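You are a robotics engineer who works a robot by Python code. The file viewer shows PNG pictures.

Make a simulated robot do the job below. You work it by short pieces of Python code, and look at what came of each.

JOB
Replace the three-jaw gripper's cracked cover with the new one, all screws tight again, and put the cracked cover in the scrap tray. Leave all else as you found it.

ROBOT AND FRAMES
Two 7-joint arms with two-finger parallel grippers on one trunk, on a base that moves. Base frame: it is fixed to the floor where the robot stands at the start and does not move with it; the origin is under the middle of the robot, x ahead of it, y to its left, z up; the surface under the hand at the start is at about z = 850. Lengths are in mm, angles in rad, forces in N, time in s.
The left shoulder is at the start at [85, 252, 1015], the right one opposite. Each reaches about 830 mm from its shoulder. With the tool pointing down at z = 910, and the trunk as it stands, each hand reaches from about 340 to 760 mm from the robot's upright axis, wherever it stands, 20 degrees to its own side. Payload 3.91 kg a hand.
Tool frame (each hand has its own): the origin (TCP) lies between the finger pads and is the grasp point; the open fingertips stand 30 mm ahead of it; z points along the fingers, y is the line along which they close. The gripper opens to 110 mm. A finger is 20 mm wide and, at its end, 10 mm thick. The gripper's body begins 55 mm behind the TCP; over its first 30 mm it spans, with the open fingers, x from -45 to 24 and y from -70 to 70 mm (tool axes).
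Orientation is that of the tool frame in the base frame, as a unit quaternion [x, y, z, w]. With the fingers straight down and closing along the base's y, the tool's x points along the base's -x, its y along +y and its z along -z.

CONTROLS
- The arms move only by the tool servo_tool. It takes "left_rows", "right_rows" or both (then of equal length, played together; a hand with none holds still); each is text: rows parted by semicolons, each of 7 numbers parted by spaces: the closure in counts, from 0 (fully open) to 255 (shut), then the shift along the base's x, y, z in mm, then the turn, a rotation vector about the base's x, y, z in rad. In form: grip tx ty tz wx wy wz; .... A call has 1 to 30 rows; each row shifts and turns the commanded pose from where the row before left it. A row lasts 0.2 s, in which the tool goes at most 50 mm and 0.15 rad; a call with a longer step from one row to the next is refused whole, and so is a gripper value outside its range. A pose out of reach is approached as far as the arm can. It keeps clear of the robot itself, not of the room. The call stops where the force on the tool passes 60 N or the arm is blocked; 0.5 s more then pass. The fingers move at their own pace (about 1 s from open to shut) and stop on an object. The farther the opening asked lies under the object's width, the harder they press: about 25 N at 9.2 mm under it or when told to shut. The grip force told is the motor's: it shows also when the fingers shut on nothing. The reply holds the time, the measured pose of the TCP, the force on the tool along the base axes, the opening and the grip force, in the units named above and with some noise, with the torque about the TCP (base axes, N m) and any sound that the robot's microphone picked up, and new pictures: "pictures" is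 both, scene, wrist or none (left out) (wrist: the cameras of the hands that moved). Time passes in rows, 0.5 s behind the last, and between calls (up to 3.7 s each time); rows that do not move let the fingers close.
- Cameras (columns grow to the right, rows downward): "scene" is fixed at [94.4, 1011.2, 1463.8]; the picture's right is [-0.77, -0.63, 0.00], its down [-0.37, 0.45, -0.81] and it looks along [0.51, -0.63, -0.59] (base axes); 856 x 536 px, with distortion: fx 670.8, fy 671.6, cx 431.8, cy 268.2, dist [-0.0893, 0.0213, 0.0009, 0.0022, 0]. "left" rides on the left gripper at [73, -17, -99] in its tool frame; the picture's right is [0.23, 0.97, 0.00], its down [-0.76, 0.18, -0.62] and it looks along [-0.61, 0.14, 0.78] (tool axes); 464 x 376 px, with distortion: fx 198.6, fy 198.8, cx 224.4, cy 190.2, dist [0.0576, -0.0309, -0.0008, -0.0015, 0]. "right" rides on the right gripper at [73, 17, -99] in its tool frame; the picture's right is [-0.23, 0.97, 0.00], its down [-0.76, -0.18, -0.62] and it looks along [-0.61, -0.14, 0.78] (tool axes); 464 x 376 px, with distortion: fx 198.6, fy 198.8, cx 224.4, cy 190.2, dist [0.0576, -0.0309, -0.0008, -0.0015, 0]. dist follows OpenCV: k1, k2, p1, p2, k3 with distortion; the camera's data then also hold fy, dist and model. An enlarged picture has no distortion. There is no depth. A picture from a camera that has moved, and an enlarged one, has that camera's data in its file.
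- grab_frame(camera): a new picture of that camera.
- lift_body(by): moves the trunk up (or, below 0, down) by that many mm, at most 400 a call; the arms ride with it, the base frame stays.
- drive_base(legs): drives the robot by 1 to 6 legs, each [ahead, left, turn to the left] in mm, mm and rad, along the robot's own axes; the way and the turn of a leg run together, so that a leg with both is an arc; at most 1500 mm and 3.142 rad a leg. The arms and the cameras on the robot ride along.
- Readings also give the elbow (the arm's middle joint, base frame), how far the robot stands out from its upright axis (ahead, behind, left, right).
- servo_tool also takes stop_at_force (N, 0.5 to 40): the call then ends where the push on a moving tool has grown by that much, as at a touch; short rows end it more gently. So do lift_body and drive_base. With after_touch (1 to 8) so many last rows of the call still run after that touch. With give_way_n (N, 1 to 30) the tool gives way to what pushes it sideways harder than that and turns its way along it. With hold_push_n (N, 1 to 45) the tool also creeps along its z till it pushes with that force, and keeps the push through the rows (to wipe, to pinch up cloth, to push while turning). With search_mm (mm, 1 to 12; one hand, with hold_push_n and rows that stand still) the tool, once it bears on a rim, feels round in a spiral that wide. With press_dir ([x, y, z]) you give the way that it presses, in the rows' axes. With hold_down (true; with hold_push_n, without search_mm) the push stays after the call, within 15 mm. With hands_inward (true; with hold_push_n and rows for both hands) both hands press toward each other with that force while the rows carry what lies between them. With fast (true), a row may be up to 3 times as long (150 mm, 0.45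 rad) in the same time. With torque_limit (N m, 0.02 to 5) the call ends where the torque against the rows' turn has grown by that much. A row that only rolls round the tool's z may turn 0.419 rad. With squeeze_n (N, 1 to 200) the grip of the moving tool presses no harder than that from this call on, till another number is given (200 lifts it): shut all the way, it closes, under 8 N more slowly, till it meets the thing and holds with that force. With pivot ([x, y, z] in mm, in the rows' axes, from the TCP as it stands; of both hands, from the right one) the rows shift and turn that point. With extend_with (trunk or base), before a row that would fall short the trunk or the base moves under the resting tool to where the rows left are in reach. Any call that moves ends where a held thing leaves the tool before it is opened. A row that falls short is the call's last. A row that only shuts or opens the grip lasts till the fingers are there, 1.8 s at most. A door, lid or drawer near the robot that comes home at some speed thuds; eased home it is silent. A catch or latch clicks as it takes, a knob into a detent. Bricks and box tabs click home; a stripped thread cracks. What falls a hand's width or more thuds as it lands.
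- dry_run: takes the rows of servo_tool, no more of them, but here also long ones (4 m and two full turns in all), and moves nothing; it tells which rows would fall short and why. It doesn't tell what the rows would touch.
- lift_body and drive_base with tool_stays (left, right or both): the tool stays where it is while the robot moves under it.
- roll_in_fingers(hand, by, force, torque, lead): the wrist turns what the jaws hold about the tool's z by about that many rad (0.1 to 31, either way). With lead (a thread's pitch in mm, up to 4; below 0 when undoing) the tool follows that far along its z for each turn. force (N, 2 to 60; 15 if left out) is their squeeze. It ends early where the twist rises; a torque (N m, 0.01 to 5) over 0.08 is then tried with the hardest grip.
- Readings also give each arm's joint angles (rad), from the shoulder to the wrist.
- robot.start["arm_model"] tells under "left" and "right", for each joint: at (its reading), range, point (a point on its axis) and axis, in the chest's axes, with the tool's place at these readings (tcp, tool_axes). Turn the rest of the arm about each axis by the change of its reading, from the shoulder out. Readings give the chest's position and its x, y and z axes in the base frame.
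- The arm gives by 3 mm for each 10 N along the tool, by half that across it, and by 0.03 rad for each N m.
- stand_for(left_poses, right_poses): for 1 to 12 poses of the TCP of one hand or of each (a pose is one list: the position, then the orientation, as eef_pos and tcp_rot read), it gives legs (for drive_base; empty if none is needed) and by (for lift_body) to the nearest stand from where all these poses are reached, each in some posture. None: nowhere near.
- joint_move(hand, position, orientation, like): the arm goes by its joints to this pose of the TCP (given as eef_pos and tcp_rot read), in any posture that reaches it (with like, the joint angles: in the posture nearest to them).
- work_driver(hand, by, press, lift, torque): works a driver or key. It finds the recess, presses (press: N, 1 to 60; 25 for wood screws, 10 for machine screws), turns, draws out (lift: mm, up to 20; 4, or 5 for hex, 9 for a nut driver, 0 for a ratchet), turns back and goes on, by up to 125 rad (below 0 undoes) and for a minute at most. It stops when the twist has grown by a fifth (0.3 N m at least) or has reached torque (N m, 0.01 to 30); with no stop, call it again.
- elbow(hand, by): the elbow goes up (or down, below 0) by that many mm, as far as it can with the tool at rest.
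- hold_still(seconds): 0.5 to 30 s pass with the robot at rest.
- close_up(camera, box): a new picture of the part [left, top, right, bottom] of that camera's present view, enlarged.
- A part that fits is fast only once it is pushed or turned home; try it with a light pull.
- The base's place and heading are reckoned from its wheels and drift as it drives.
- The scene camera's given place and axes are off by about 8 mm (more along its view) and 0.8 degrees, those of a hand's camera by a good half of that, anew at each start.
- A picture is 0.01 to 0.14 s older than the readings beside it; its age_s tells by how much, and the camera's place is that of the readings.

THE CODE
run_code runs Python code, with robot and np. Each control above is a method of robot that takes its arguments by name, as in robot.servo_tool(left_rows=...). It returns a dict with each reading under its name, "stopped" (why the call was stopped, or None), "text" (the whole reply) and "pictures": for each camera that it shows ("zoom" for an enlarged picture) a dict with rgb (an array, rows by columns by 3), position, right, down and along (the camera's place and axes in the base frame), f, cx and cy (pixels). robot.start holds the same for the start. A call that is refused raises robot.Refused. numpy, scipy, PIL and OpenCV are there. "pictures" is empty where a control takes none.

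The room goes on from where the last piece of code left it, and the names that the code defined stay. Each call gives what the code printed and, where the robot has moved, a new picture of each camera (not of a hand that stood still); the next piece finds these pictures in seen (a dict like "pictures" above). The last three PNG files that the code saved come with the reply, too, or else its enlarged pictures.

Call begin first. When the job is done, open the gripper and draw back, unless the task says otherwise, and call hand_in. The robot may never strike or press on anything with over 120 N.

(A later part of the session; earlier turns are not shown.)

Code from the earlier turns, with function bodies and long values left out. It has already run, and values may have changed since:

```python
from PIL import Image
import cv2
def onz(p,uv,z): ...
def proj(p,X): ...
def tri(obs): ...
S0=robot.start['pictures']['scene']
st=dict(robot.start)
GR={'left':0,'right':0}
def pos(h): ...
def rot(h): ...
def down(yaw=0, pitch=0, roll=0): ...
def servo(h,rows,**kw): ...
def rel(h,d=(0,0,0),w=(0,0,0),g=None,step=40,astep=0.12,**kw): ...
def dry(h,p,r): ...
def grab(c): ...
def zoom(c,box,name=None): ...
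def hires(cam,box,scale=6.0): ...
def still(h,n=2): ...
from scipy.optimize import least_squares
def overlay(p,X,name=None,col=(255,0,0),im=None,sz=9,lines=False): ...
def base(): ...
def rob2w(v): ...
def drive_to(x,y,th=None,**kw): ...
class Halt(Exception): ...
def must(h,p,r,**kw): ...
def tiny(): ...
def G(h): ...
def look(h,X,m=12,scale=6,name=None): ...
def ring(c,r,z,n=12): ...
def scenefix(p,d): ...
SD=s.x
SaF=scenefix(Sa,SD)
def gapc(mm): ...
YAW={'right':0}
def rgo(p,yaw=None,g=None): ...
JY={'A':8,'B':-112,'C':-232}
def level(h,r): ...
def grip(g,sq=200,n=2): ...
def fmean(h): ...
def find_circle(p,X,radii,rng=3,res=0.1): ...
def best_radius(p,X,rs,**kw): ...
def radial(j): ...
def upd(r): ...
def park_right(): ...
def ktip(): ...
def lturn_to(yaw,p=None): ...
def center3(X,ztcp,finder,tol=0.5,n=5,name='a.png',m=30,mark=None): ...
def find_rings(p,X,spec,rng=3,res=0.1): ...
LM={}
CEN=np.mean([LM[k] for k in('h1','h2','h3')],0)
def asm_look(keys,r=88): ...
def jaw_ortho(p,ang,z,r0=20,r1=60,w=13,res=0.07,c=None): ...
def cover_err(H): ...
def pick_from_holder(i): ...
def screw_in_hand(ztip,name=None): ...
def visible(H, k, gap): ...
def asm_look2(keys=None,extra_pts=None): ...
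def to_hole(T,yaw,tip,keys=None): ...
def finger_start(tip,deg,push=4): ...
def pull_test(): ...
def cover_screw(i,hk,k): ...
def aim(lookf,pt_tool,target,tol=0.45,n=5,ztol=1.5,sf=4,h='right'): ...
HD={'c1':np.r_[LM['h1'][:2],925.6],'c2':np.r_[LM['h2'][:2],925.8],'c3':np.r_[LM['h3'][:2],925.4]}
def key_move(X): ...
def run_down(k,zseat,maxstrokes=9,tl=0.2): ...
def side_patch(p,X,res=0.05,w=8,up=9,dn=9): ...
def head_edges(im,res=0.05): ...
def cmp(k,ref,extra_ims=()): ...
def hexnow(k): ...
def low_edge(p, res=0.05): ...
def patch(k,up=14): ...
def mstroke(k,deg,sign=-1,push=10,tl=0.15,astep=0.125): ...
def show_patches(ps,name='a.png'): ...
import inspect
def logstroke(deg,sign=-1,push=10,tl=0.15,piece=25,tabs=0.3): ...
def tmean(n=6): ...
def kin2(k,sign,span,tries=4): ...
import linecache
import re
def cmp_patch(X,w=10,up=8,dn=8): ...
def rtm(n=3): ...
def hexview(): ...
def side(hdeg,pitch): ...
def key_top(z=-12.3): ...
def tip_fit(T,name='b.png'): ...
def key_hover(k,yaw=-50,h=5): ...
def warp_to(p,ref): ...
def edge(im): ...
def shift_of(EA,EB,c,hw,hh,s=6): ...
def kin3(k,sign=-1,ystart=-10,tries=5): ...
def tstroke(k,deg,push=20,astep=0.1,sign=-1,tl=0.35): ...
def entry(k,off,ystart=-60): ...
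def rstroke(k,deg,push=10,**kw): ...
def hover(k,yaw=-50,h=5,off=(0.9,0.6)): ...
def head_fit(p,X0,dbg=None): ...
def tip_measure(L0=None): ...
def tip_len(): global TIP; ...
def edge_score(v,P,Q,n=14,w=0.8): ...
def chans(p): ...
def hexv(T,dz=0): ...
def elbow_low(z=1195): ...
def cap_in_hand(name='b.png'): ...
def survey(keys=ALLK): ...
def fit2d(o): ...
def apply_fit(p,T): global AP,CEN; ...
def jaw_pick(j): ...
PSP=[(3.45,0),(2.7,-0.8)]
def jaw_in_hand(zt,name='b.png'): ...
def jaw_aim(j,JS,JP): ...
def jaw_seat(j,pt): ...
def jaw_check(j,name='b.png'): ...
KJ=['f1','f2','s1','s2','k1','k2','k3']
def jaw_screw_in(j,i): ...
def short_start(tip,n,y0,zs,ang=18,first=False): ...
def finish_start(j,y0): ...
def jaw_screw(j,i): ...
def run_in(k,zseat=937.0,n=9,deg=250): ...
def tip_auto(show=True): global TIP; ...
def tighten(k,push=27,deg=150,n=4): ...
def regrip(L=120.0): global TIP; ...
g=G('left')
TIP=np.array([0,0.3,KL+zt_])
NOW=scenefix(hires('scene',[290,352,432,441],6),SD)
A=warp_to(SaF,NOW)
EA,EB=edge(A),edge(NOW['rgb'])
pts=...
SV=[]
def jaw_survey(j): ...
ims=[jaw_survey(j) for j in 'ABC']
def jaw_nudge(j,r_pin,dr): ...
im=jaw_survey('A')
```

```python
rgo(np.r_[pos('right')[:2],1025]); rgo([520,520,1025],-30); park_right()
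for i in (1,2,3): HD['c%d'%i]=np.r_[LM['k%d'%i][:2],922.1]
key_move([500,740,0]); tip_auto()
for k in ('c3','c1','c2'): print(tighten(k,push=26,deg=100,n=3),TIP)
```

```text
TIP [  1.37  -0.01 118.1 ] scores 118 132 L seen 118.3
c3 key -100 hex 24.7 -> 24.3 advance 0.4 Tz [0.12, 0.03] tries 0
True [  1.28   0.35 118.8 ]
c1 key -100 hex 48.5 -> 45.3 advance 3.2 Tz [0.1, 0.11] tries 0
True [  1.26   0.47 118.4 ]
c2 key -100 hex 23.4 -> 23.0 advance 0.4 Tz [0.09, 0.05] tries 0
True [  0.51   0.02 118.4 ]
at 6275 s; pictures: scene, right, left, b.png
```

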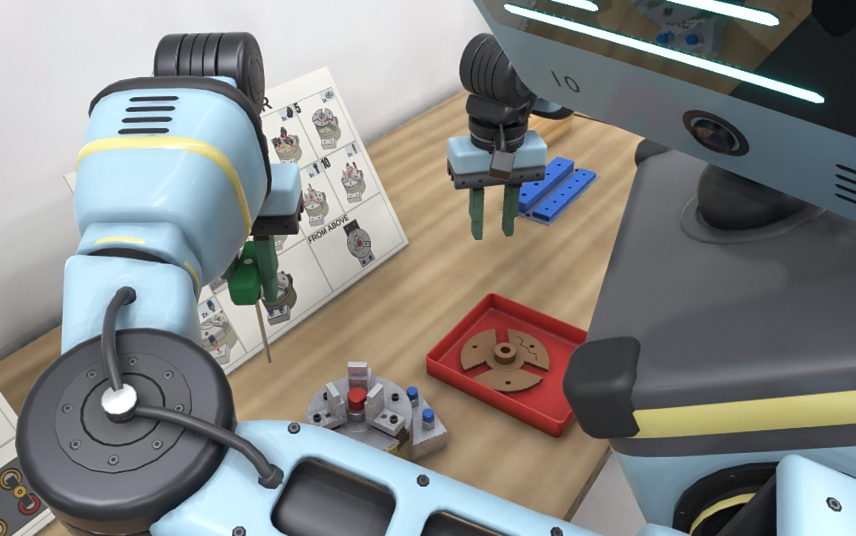

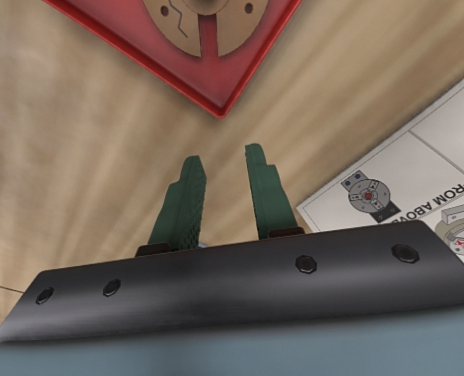

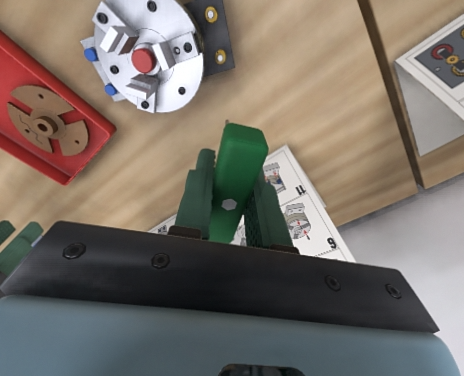

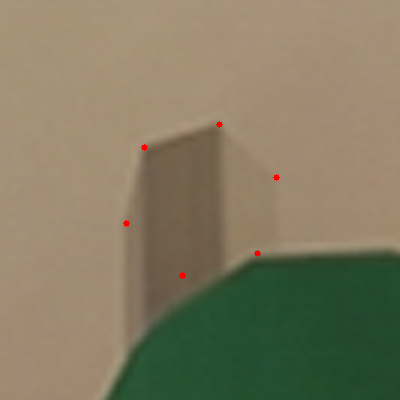

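```python
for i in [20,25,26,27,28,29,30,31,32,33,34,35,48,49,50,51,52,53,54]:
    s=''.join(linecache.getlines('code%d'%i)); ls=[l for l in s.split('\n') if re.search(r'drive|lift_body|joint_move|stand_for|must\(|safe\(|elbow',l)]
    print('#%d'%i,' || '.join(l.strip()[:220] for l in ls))
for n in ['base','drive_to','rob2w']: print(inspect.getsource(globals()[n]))
lturn_to(-50,np.r_[ktip()[:2],1000]); rgo([470,420,1020],-40)
Z=scenefix(hires('scene',[470,60,640,230],5),SD); Image.fromarray(Z['rgb']).save('a.png'); print(st['stands out'],base())
```

```text
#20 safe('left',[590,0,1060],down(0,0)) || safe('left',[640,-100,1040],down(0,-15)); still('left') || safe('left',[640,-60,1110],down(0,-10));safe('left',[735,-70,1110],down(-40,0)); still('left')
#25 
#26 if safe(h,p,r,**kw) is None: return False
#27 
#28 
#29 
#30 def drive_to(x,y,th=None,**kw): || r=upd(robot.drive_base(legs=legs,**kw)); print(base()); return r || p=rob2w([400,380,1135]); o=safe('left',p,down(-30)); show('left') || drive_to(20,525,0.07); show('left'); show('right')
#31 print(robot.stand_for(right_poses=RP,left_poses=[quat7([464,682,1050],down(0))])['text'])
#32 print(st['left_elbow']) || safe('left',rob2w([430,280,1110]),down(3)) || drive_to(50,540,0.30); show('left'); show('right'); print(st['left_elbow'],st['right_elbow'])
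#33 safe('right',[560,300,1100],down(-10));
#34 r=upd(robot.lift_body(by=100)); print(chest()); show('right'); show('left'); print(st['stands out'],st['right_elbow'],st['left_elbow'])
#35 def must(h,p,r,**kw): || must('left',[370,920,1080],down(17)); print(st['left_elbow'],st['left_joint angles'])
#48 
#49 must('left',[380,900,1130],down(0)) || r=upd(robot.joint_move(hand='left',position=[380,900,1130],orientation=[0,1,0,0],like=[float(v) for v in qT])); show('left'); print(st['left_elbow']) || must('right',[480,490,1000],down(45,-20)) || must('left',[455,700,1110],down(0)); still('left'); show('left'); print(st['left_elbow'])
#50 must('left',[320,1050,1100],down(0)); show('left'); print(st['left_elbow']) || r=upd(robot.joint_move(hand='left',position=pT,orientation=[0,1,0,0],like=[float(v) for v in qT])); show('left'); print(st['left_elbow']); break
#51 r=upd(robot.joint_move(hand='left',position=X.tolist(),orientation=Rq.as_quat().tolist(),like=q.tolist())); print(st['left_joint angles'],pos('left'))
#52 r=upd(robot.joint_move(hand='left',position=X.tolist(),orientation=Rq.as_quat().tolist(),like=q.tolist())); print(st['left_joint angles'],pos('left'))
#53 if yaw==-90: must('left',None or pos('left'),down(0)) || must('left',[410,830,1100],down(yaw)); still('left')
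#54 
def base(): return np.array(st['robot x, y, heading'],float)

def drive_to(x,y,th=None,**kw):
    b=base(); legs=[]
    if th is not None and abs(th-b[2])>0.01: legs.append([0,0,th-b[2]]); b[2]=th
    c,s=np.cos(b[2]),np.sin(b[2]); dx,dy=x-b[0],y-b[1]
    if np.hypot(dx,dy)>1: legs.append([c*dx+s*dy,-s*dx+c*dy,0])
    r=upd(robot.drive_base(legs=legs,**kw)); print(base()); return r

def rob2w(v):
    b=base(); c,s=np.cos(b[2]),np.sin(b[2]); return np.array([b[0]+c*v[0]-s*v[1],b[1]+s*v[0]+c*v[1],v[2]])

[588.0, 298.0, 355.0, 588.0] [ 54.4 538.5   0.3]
at 6278 s; pictures: scene, right, left, a.png
```

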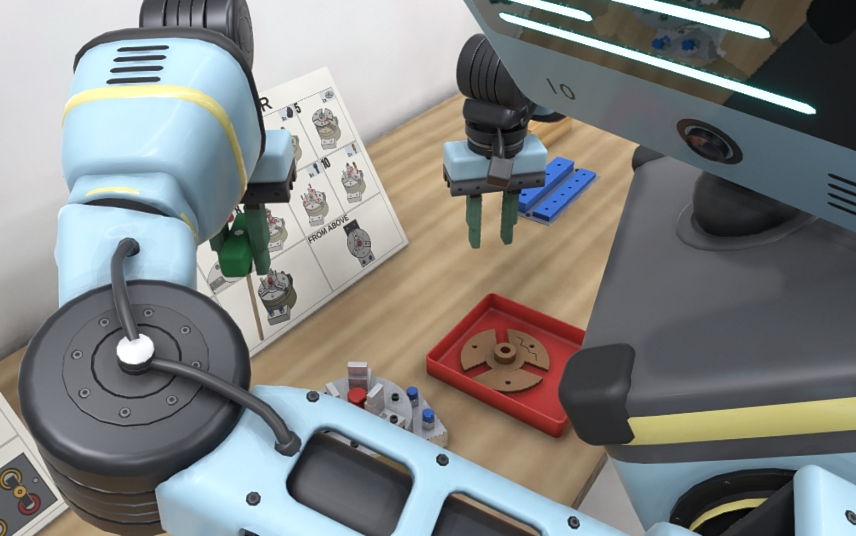

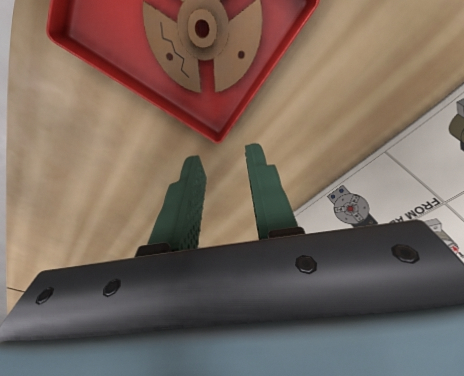

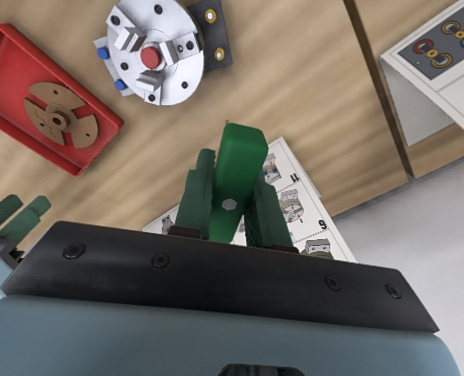

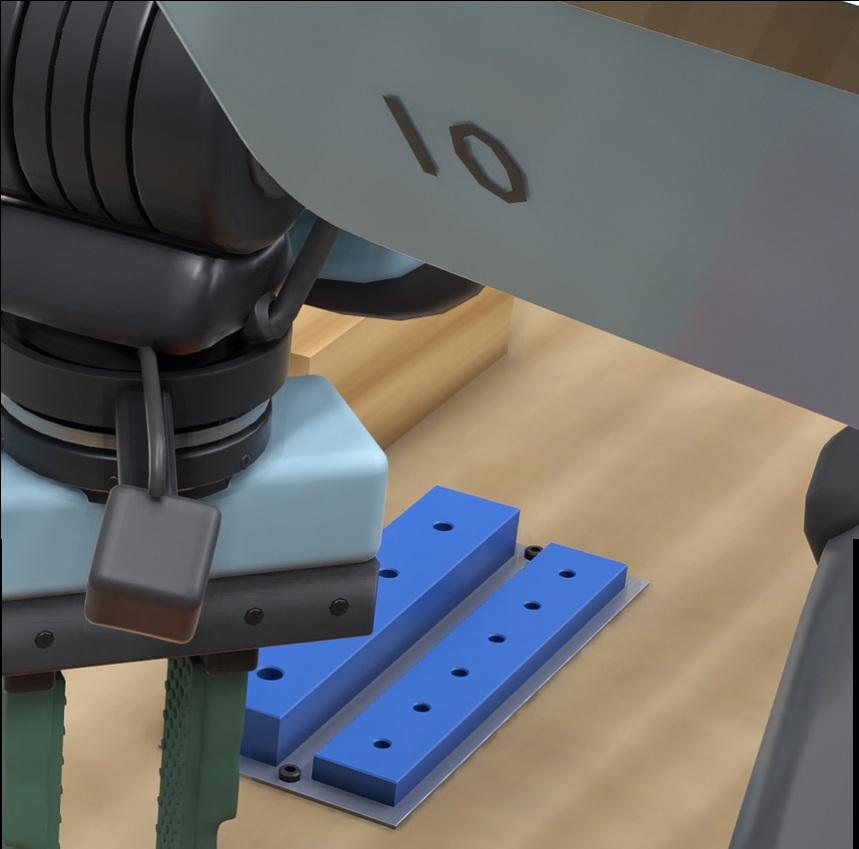

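```python
hd=np.degrees(base()[2])
must('left',rob2w([450,60,1150]),down(hd+4)); elbow_low(1230); print(st['left_elbow'],st['left_joint angles'])
for ah,lf in ((600,60),(640,60),(670,60),(670,150),(640,150),(670,220)):
    print(ah,lf,[dry('left',rob2w([ah,lf,z]),down(hd+4))[:70] for z in (1075,975)])
must('right',[470,380,1090],side(-70,45)); still('right'); YAW['right']=110
```

```text
[308.5, 969.5, 1229.1] [2.421, 0.342, -1.318, 1.621, 1.929, -1.904, 1.454]
600 60 ['every row is in reach', 'every row is in reach']
640 60 ['every row is in reach', 'every row is in reach']
670 60 ['left hand would fall short: row 3 (row 3: the arm would meet the robot', 'every row is in reach']
670 150 ['every row is in reach', 'every row is in reach']
640 150 ['every row is in reach', 'every row is in reach']
670 220 ['every row is in reach', 'every row is in reach']
Traceback (most recent call last):
  File "code234", line 5, in <module>
    must('right',[470,380,1090],side(-70,45)); still('right'); YAW['right']=110
    ~~~~^^^^^^^^^^^^^^^^^^^^^^^^^^^^^^^^^^^^^
  File "code35", line 5, in must
    if not t.startswith('every'): raise Halt(t)
                                  ^^^^^^^^^^^^^
Halt: right hand would fall short: row 8, 9 (row 8: joint 6, 7 at its end (1 is at the shoulder); short by 3.0 mm and 0.07 rad; another posture of the arm reaches the last pose; with extend_with the robot looks for a place from which the rows are in reach)
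at 6282 s; pictures: scene, left
```

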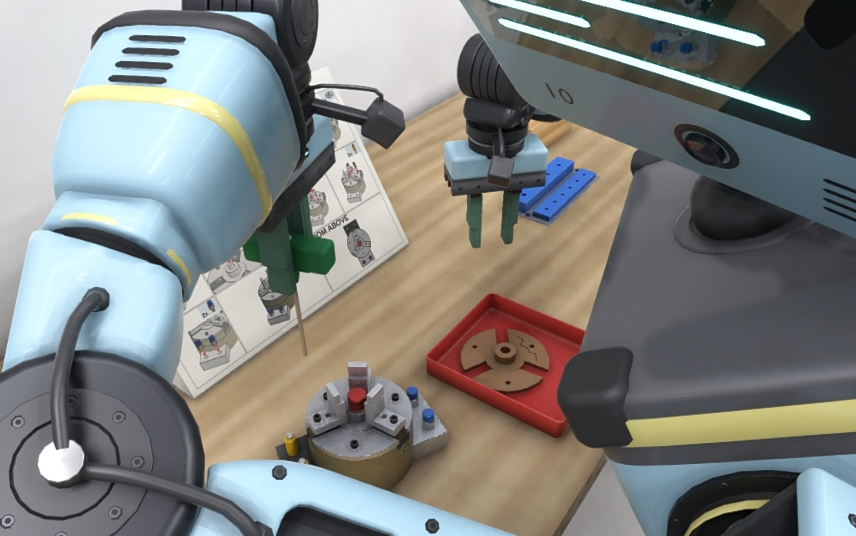

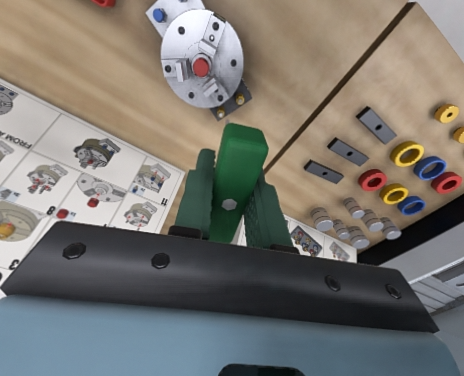

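```python
YAW['right']=-40; rgo([470,330,1080],-87,g=gapc(90))
must('right',[470,280,1090],side(90,-28)); still('right')
g=G('right'); Image.fromarray(g['rgb']).resize((928,752),Image.BICUBIC).save('a.png'); print(st['right_elbow'])
```

```text
Traceback (most recent call last):
  File "code235", line 2, in <module>
    must('right',[470,280,1090],side(90,-28)); still('right')
    ~~~~^^^^^^^^^^^^^^^^^^^^^^^^^^^^^^^^^^^^^
  File "code35", line 5, in must
    if not t.startswith('every'): raise Halt(t)
                                  ^^^^^^^^^^^^^
Halt: right hand would fall short: row 2 (row 2: joint 1, 6 at its end (1 is at the shoulder); short by 14.0 mm and 0.122 rad; another posture of the arm reaches the last pose; with extend_with the robot looks for a place from which the rows are in reach)
at 6284 s; pictures: scene, right
```

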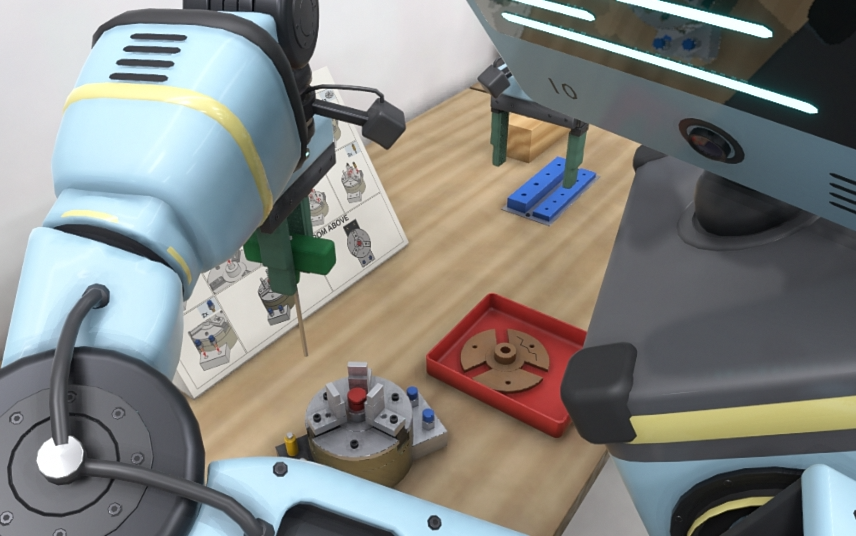

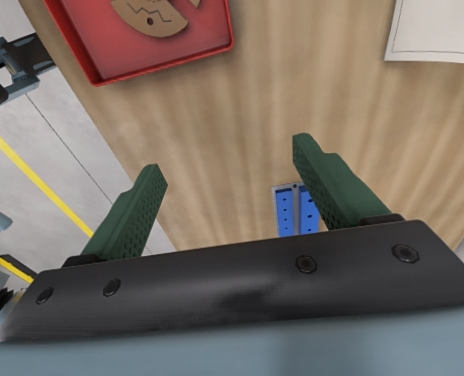

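```python
rgo(rob2w([400,-240,1040]),-30,g=gapc(20)); print(st['right_elbow'],st['stands out'])
P=robot.start['pictures']; Image.fromarray(P['scene']['rgb']).save('a.png'); Image.fromarray(np.hstack([P['left']['rgb'],P['right']['rgb']])).save('b.png')
print({k:robot.start[k] for k in ('left_eef_pos','right_eef_pos','left_elbow','right_elbow','stands out')})
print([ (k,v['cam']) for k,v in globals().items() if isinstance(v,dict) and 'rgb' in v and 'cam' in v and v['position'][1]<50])
```

```text
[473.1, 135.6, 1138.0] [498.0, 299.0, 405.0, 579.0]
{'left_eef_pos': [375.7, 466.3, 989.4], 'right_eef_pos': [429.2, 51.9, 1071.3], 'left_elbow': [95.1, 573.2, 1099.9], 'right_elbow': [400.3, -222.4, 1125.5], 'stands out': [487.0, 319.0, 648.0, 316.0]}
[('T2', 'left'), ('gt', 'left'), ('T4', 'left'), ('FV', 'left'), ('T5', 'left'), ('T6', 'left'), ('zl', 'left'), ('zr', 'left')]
at 6286 s; pictures: scene, right, a.png, b.png
```

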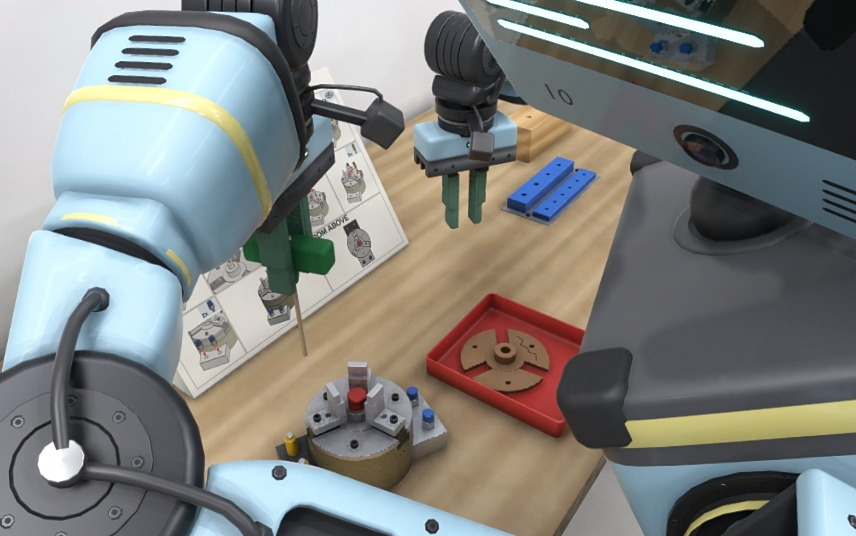

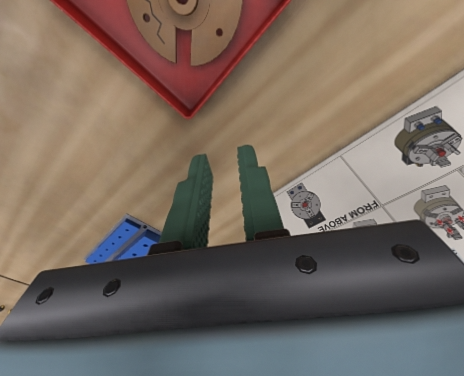

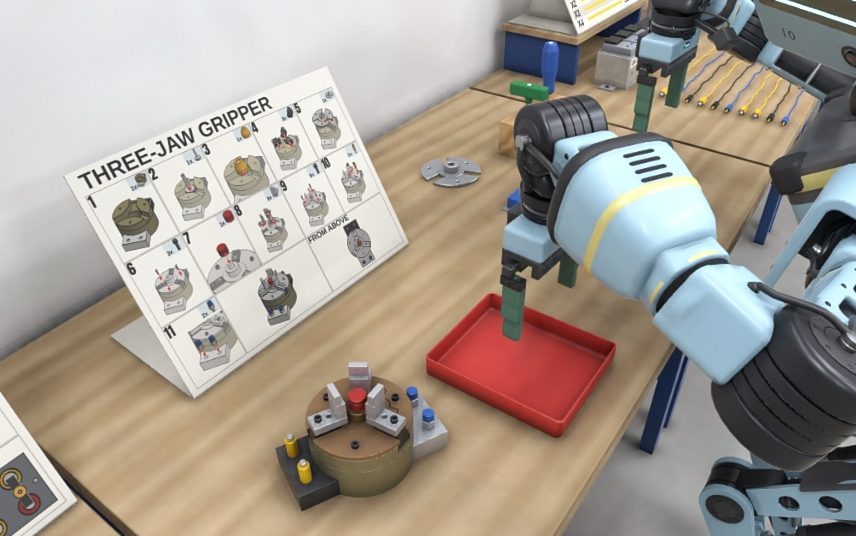

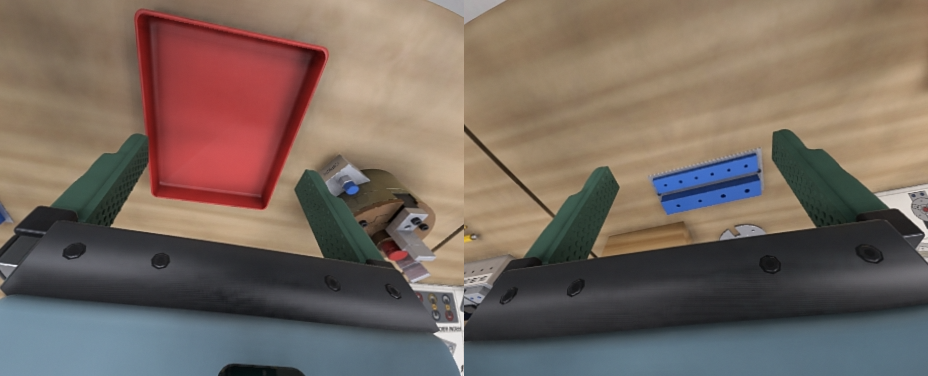

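```python
Sx=scenefix(S0,SD)
for u in ((646,452),(760,243)): print(onz(Sx,np.array(u,float),0))
print('edge',[onz(Sx,np.array(u,float),849) for u in ((600,475),(770,183),(815,95))])
print('box',onz(Sx,np.array((626,88.)),849),onz(Sx,np.array((596,80.)),849),'shelf',onz(Sx,np.array((576,84.)),849))
print('key hole',onz(Sx,np.array((530,114.5)),920))
tiny()
```

```text
[ 363.33 -239.52    0.  ]
[  428.94 -1455.77     0.  ]
edge [array([232.65, 542.8 , 849.  ]), array([ 279.75, -246.12,  849.  ]), array([ 320.14, -778.24,  849.  ])]
box [ 702.93 -514.85  849.  ] [ 785.69 -517.05  849.  ] shelf [ 811.81 -460.85  849.  ]
key hole [720.31 -87.16 920.  ]
at 6286 s; pictures: a.png
```

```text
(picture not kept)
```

```python
r=drive_to(20,538,0.0,stop_at_force=15)
if r['stopped']: raise Halt('drive')
r=drive_to(20,200,stop_at_force=15)
if r['stopped']: raise Halt('drive')
g=G('right'); Image.fromarray(g['rgb']).save('a.png'); print(pos('left'),pos('right'),st['right_elbow'])
```

```text
[ 18.1  539.1    0.01]
[ 19.1 207.2   0. ]
[ 471.5  265.9 1151.5] [ 422.7  -35.7 1039.1] [299.0, -303.0, 1136.9]
at 6297 s; pictures: scene, right, left, a.png
```

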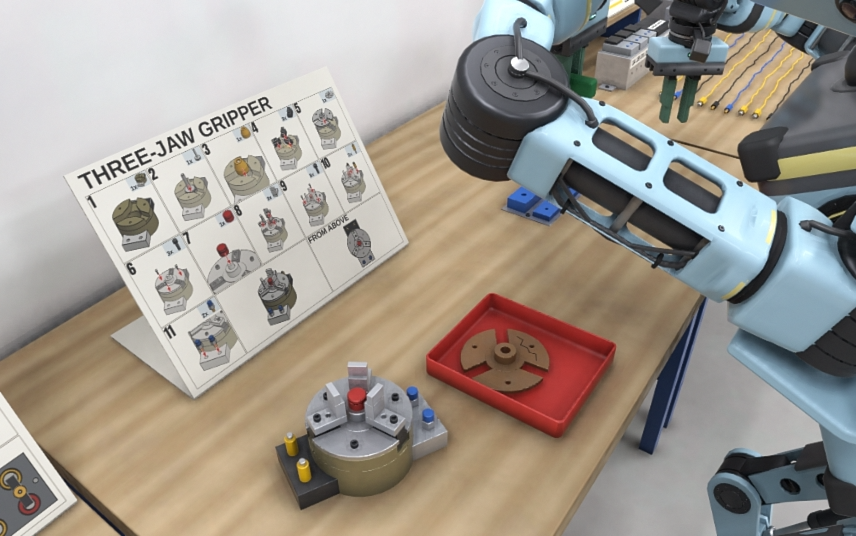

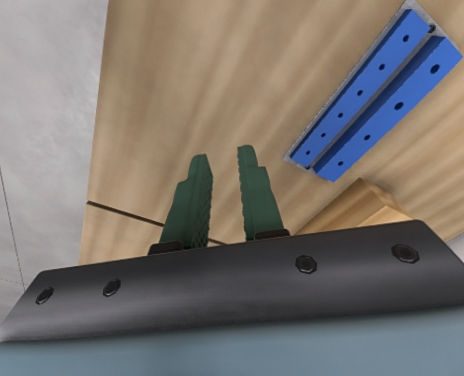

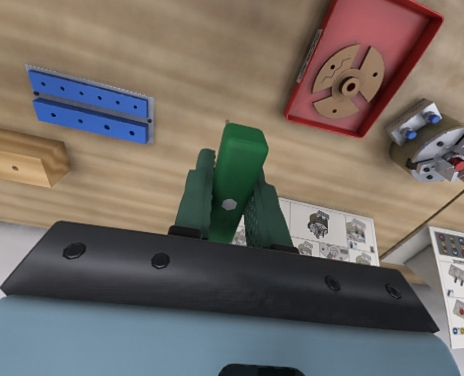

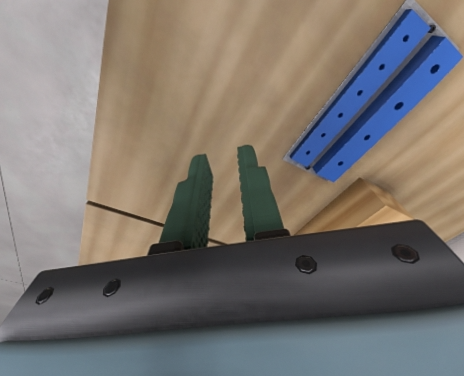

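```python
r=drive_to(19,-85,stop_at_force=15)
if r['stopped']: raise Halt('drive')
r=drive_to(19,-85,-0.35,stop_at_force=15)
if r['stopped']: raise Halt('drive')
must('left',[560,-50,1150],down(4)); must('left',[660,-60,1130],down(4)); still('left')
KH=np.array([719,-78,920.]); H=look('left',[KH],45,4); im=overlay(H,ring(KH,4,920,24),lines=True); Image.fromarray(im).save('a.png'); print(st['left_elbow'],st['left_joint angles'])
```

```text
[ 16.2 -88.3   0. ]
[ 17.2  -87.9   -0.34]
[480.2, 175.5, 1226.2] [2.48, 0.548, -1.614, 1.194, 1.833, -1.852, 1.089]
at 6310 s; pictures: scene, right, left, a.png
```

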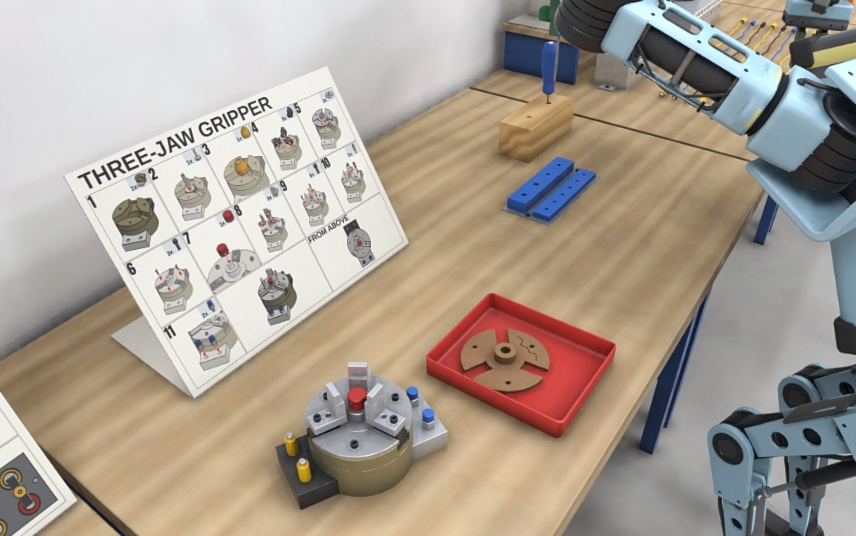

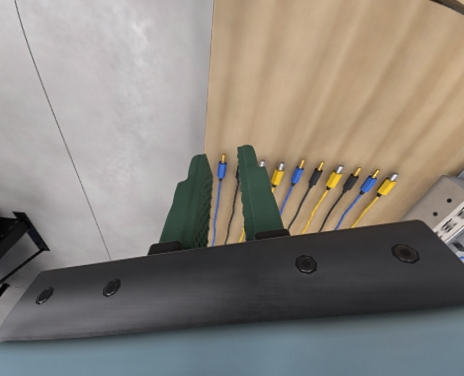

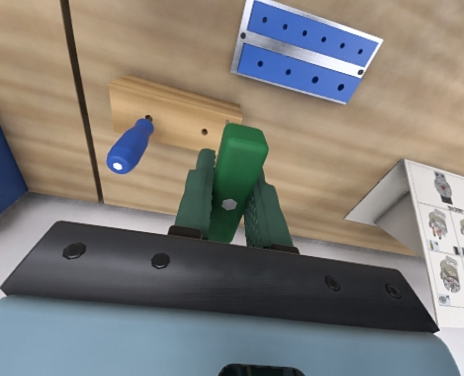

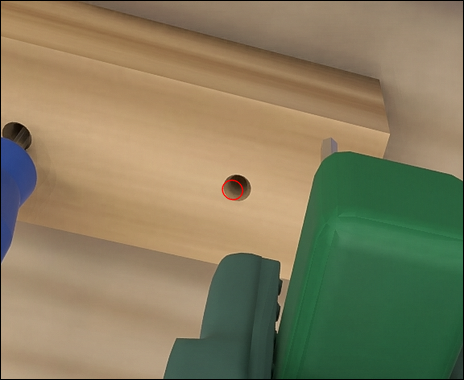

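```python
def hole_px(H,X):
    Y,sc=find_circle(H,X,[5.2],rng=6); return Y,sc
print(best_radius(H,KH,np.arange(3.5,6.5,0.2),rng=6))
Y1,s1=hole_px(H,KH); H1=H; u1=proj(H,Y1)[0]
must('left',[610,-110,1085],down(4)); still('left')
H2=look('left',[KH],25,6); Y2,s2=hole_px(H2,KH); u2=proj(H2,Y2)[0]; print(Y1,s1,Y2,s2); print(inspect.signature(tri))
s=least_squares(lambda X:np.r_[proj(H1,X)[0]-u1,proj(H2,X)[0]-u2],KH); print(s.x,s.fun)
BH=np.array([727,-162,925.]); Zb=look('left',[BH],25,6); c=proj(Zb,BH)[0]; print(c,Zb['f']/np.dot(BH-Zb['position'],Zb['along']))
Image.fromarray(Zb['rgb']).resize((Zb['rgb'].shape[1]*2,Zb['rgb'].shape[0]*2),Image.BICUBIC).save('a.png')
```

```text
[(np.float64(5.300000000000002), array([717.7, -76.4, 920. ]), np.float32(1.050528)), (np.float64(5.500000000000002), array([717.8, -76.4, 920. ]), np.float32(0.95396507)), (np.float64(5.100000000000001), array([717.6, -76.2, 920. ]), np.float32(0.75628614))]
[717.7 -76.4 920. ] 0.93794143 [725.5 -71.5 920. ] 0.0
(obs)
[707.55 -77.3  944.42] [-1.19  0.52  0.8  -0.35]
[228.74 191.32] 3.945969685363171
at 6312 s; pictures: scene, left, a.png
```

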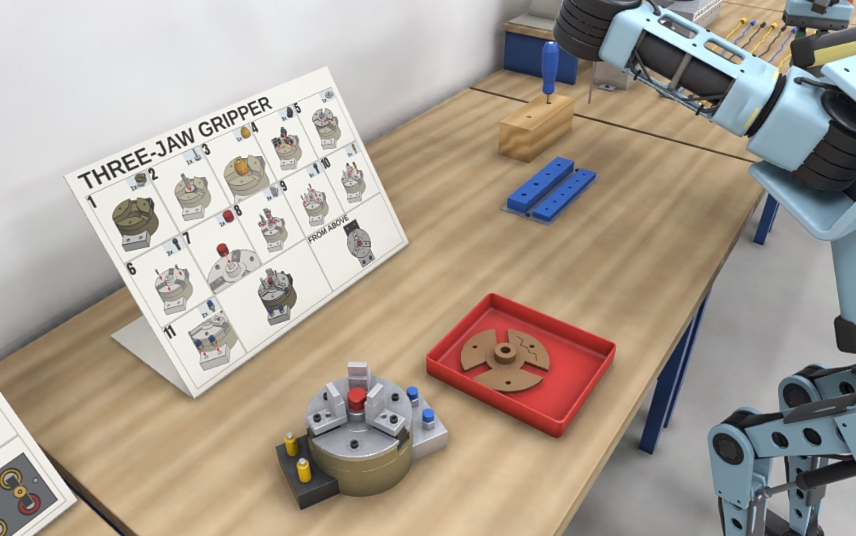

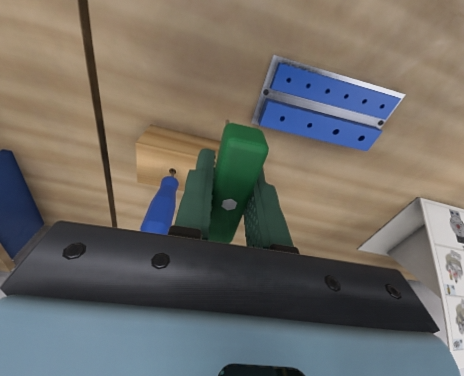

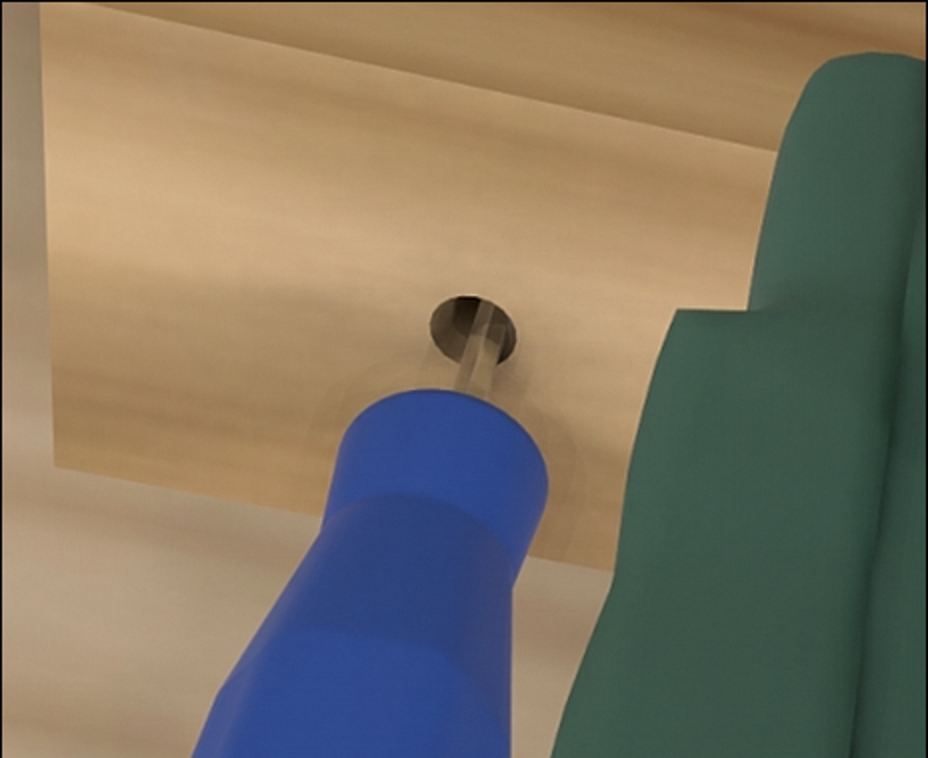

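```python
KH=np.r_[Y1[:2],920.]; r=down(4)
must('left',[640,-60,1130],r); must('left',np.r_[KH[:2]+[0,5],1130],r); w,g=level('left',r); o=rel('left',KH+[0,0,22]-r.apply(TIP)-g['tp'],w,step=10,stop_at_force=4); still('left')
for i in range(5):
    H=look('left',[KH,ktip()],22,6); Y,sc=find_circle(H,KH,[5.3],rng=5); d=Y-(H['tp']+H['tq'].apply(TIP)); print(Y,sc,d)
    if np.hypot(*d[:2])<0.8 and d[2]>-14: break
    rel('left',np.r_[d[:2]*0.7,min(0,d[2]+10)],step=4,stop_at_force=4); still('left')
im=overlay(H,ring(Y,5.3,920,30),lines=True); Image.fromarray(im).save('a.png')
c=proj(scenefix(S0,SD),KH+[0,-40,80])[0]; Image.fromarray(zoom('scene',[c[0]-100,max(0,c[1]-75),c[0]+100,max(0,c[1]-75)+125])['rgb']).save('b.png')
```

```text
[717.3 -75.7 920. ] 0.6851858 [ -0.66  -0.44 -23.68]
[717.6 -76.6 920. ] 0.60811603 [ 0.01 -0.22 -8.72]
at 6319 s; pictures: scene, left, a.png, b.png
```

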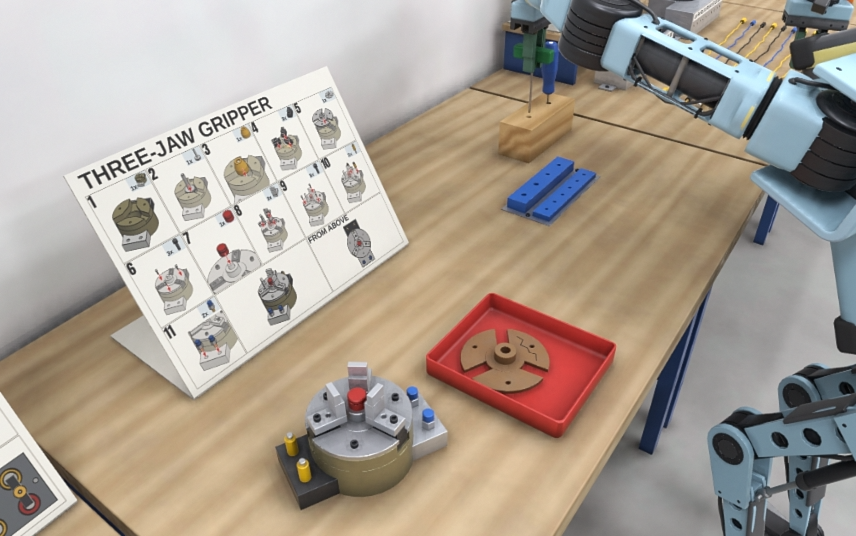

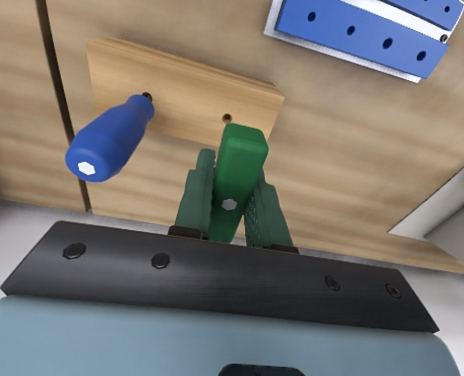

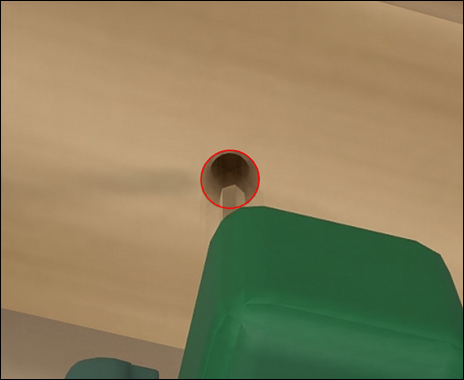

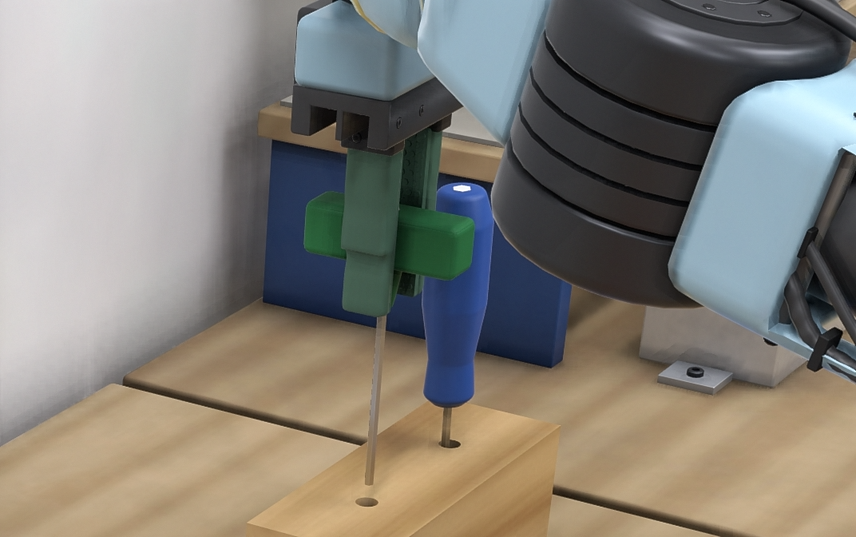

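```python
g=G('left'); bt=onz(g,np.array([87,167.]),1048); print('blue top',bt,'tool frame',g['tq'].inv().apply(bt-g['tp']))
if abs(g['tq'].inv().apply(bt-g['tp'])[1])<54+14+4: raise Halt('close')
print(dry('left',pos('left')-[0,0,76],rot('left')))
o=rel('left',[0,0,-45],step=3,stop_at_force=4); print(ktip(),fmean('left'))
if not o['stopped']:
    o=rel('left',[0,0,-34],step=1.5,stop_at_force=3); print(ktip(),fmean('left'))
Image.fromarray(zoom('scene',[460,10,660,135])['rgb']).save('b.png')
```

```text
blue top [ 723.96 -154.71 1048.  ] tool frame [ -0.15 -78.76  -0.75]
every row is in reach
[717.15 -75.83 884.18] [-0.1 -1.  -0.4]
STOPPED: stopped in row 22 (left hand): the force on the tool changed by as much as was asked; the comma
[717.8  -75.72 854.24] [ 0.3 -1.8  0.1]
at 6328 s; pictures: scene, left, b.png
```

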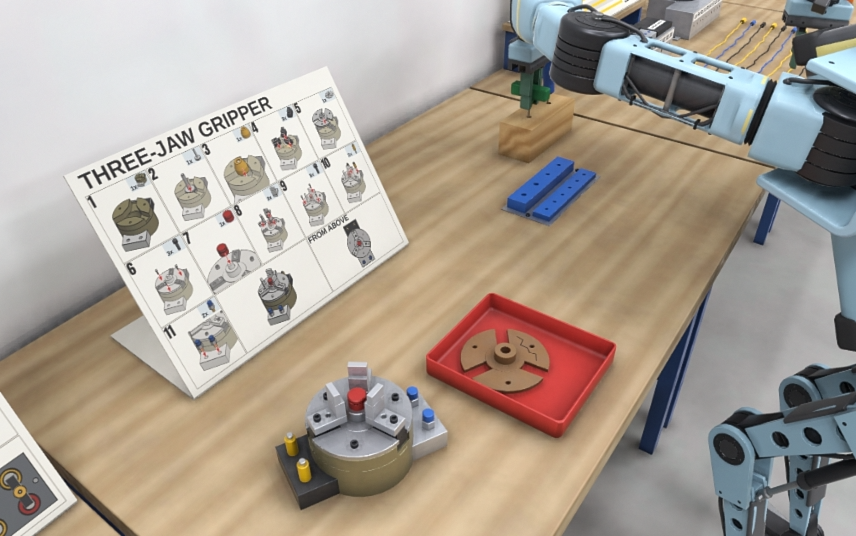

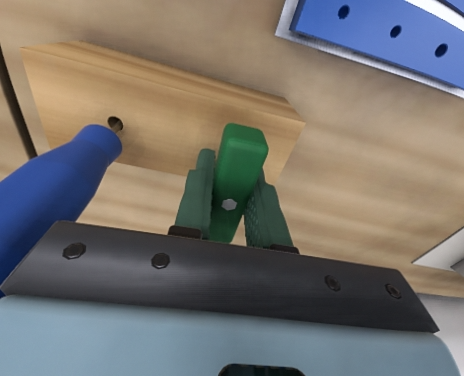

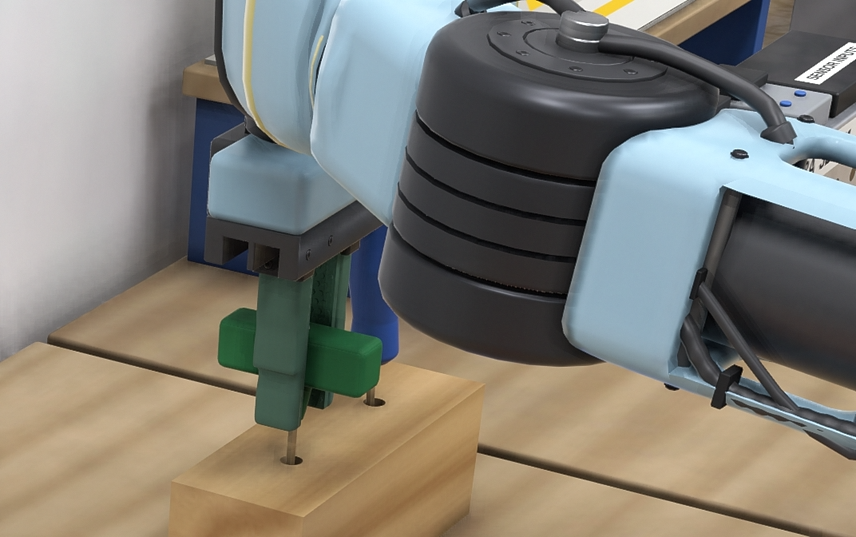

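```python
GR['left']=gapc(28); still('left',3); GR['left']=gapc(38); still('left',3); print(st['left_finger_gap'],fmean('left'))
o=rel('left',[0,0,50],step=4,stop_at_force=4)
if o['stopped']: raise Halt('touch')
o=rel('left',[0,0,75],step=15); must('left',[600,-40,1130],down(4)); must('left',rob2w([450,150,1130]),down(-20)); GR['left']=0; still('left',3)
GR['right']=0; servo('right',['0 0 0 0 0 0 0']*3,squeeze_n=200)
Z=zoom('scene',[470,25,650,137]); Z0=cv2.resize(robot.start['pictures']['scene']['rgb'][25:137,470:650],Z['rgb'].shape[1::-1],interpolation=cv2.INTER_CUBIC); Image.fromarray(np.vstack([Z0,Z['rgb']])).save('a.png')
```

```text
37.4 [ 0.3  0.2 -0.2]
at 6341 s; pictures: scene, right, left, a.png
```

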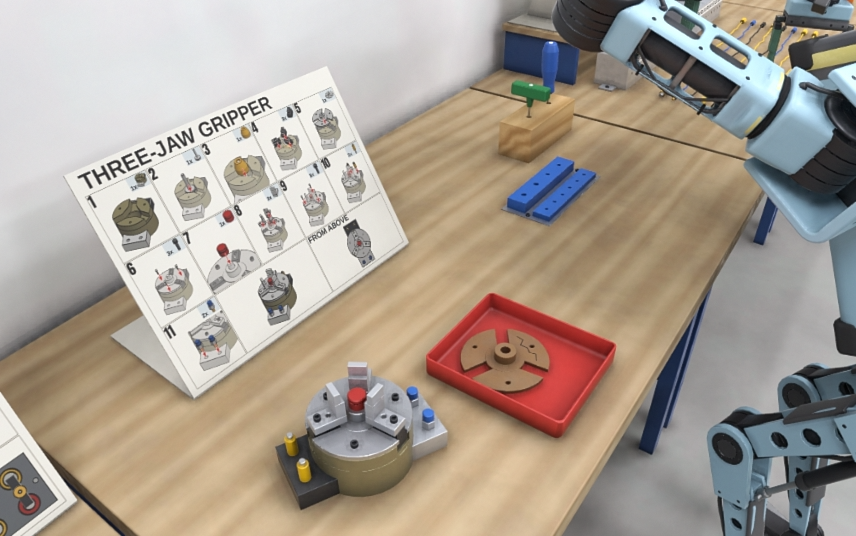

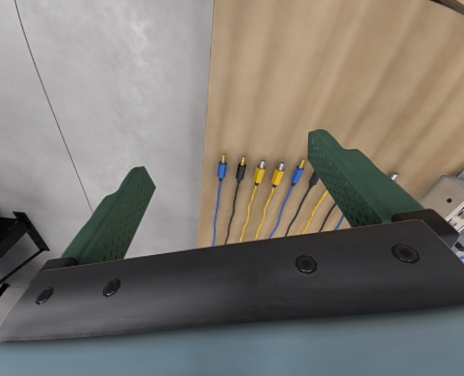

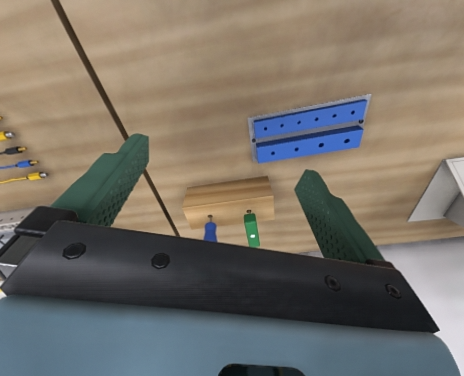

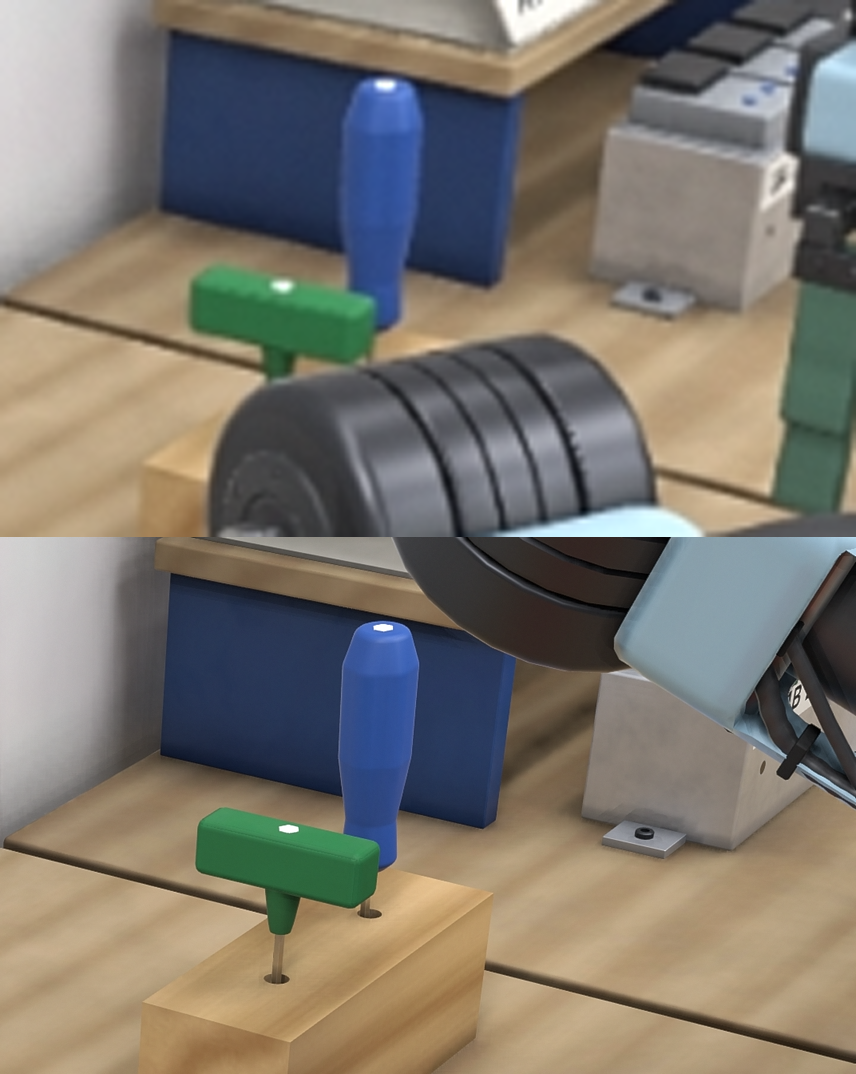

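```python
upd(robot.hold_still(seconds=5))
F1=hires('scene',[265,345,455,515],5); Image.fromarray(F1['rgb']).save('a.png')
F2=zoom('scene',[415,285,630,440]); Image.fromarray(F2['rgb']).save('b.png')
n=grab('scene')['rgb']; Image.fromarray(np.vstack([robot.start['pictures']['scene']['rgb'],n])).save('c.png')
print(pos('left'), pos('right'), st['left_finger_gap'], st['right_finger_gap'], st['left_wrist_force'], st['right_wrist_force'])
```

```text
[ 489.2  -95.7 1130. ] [ 321.1 -448.9 1039.5] 109.7 109.8 [-0.1, -0.1, -0.2] [-0.7, -0.3, 0.0]
at 6346 s; pictures: scene, a.png, b.png, c.png
```

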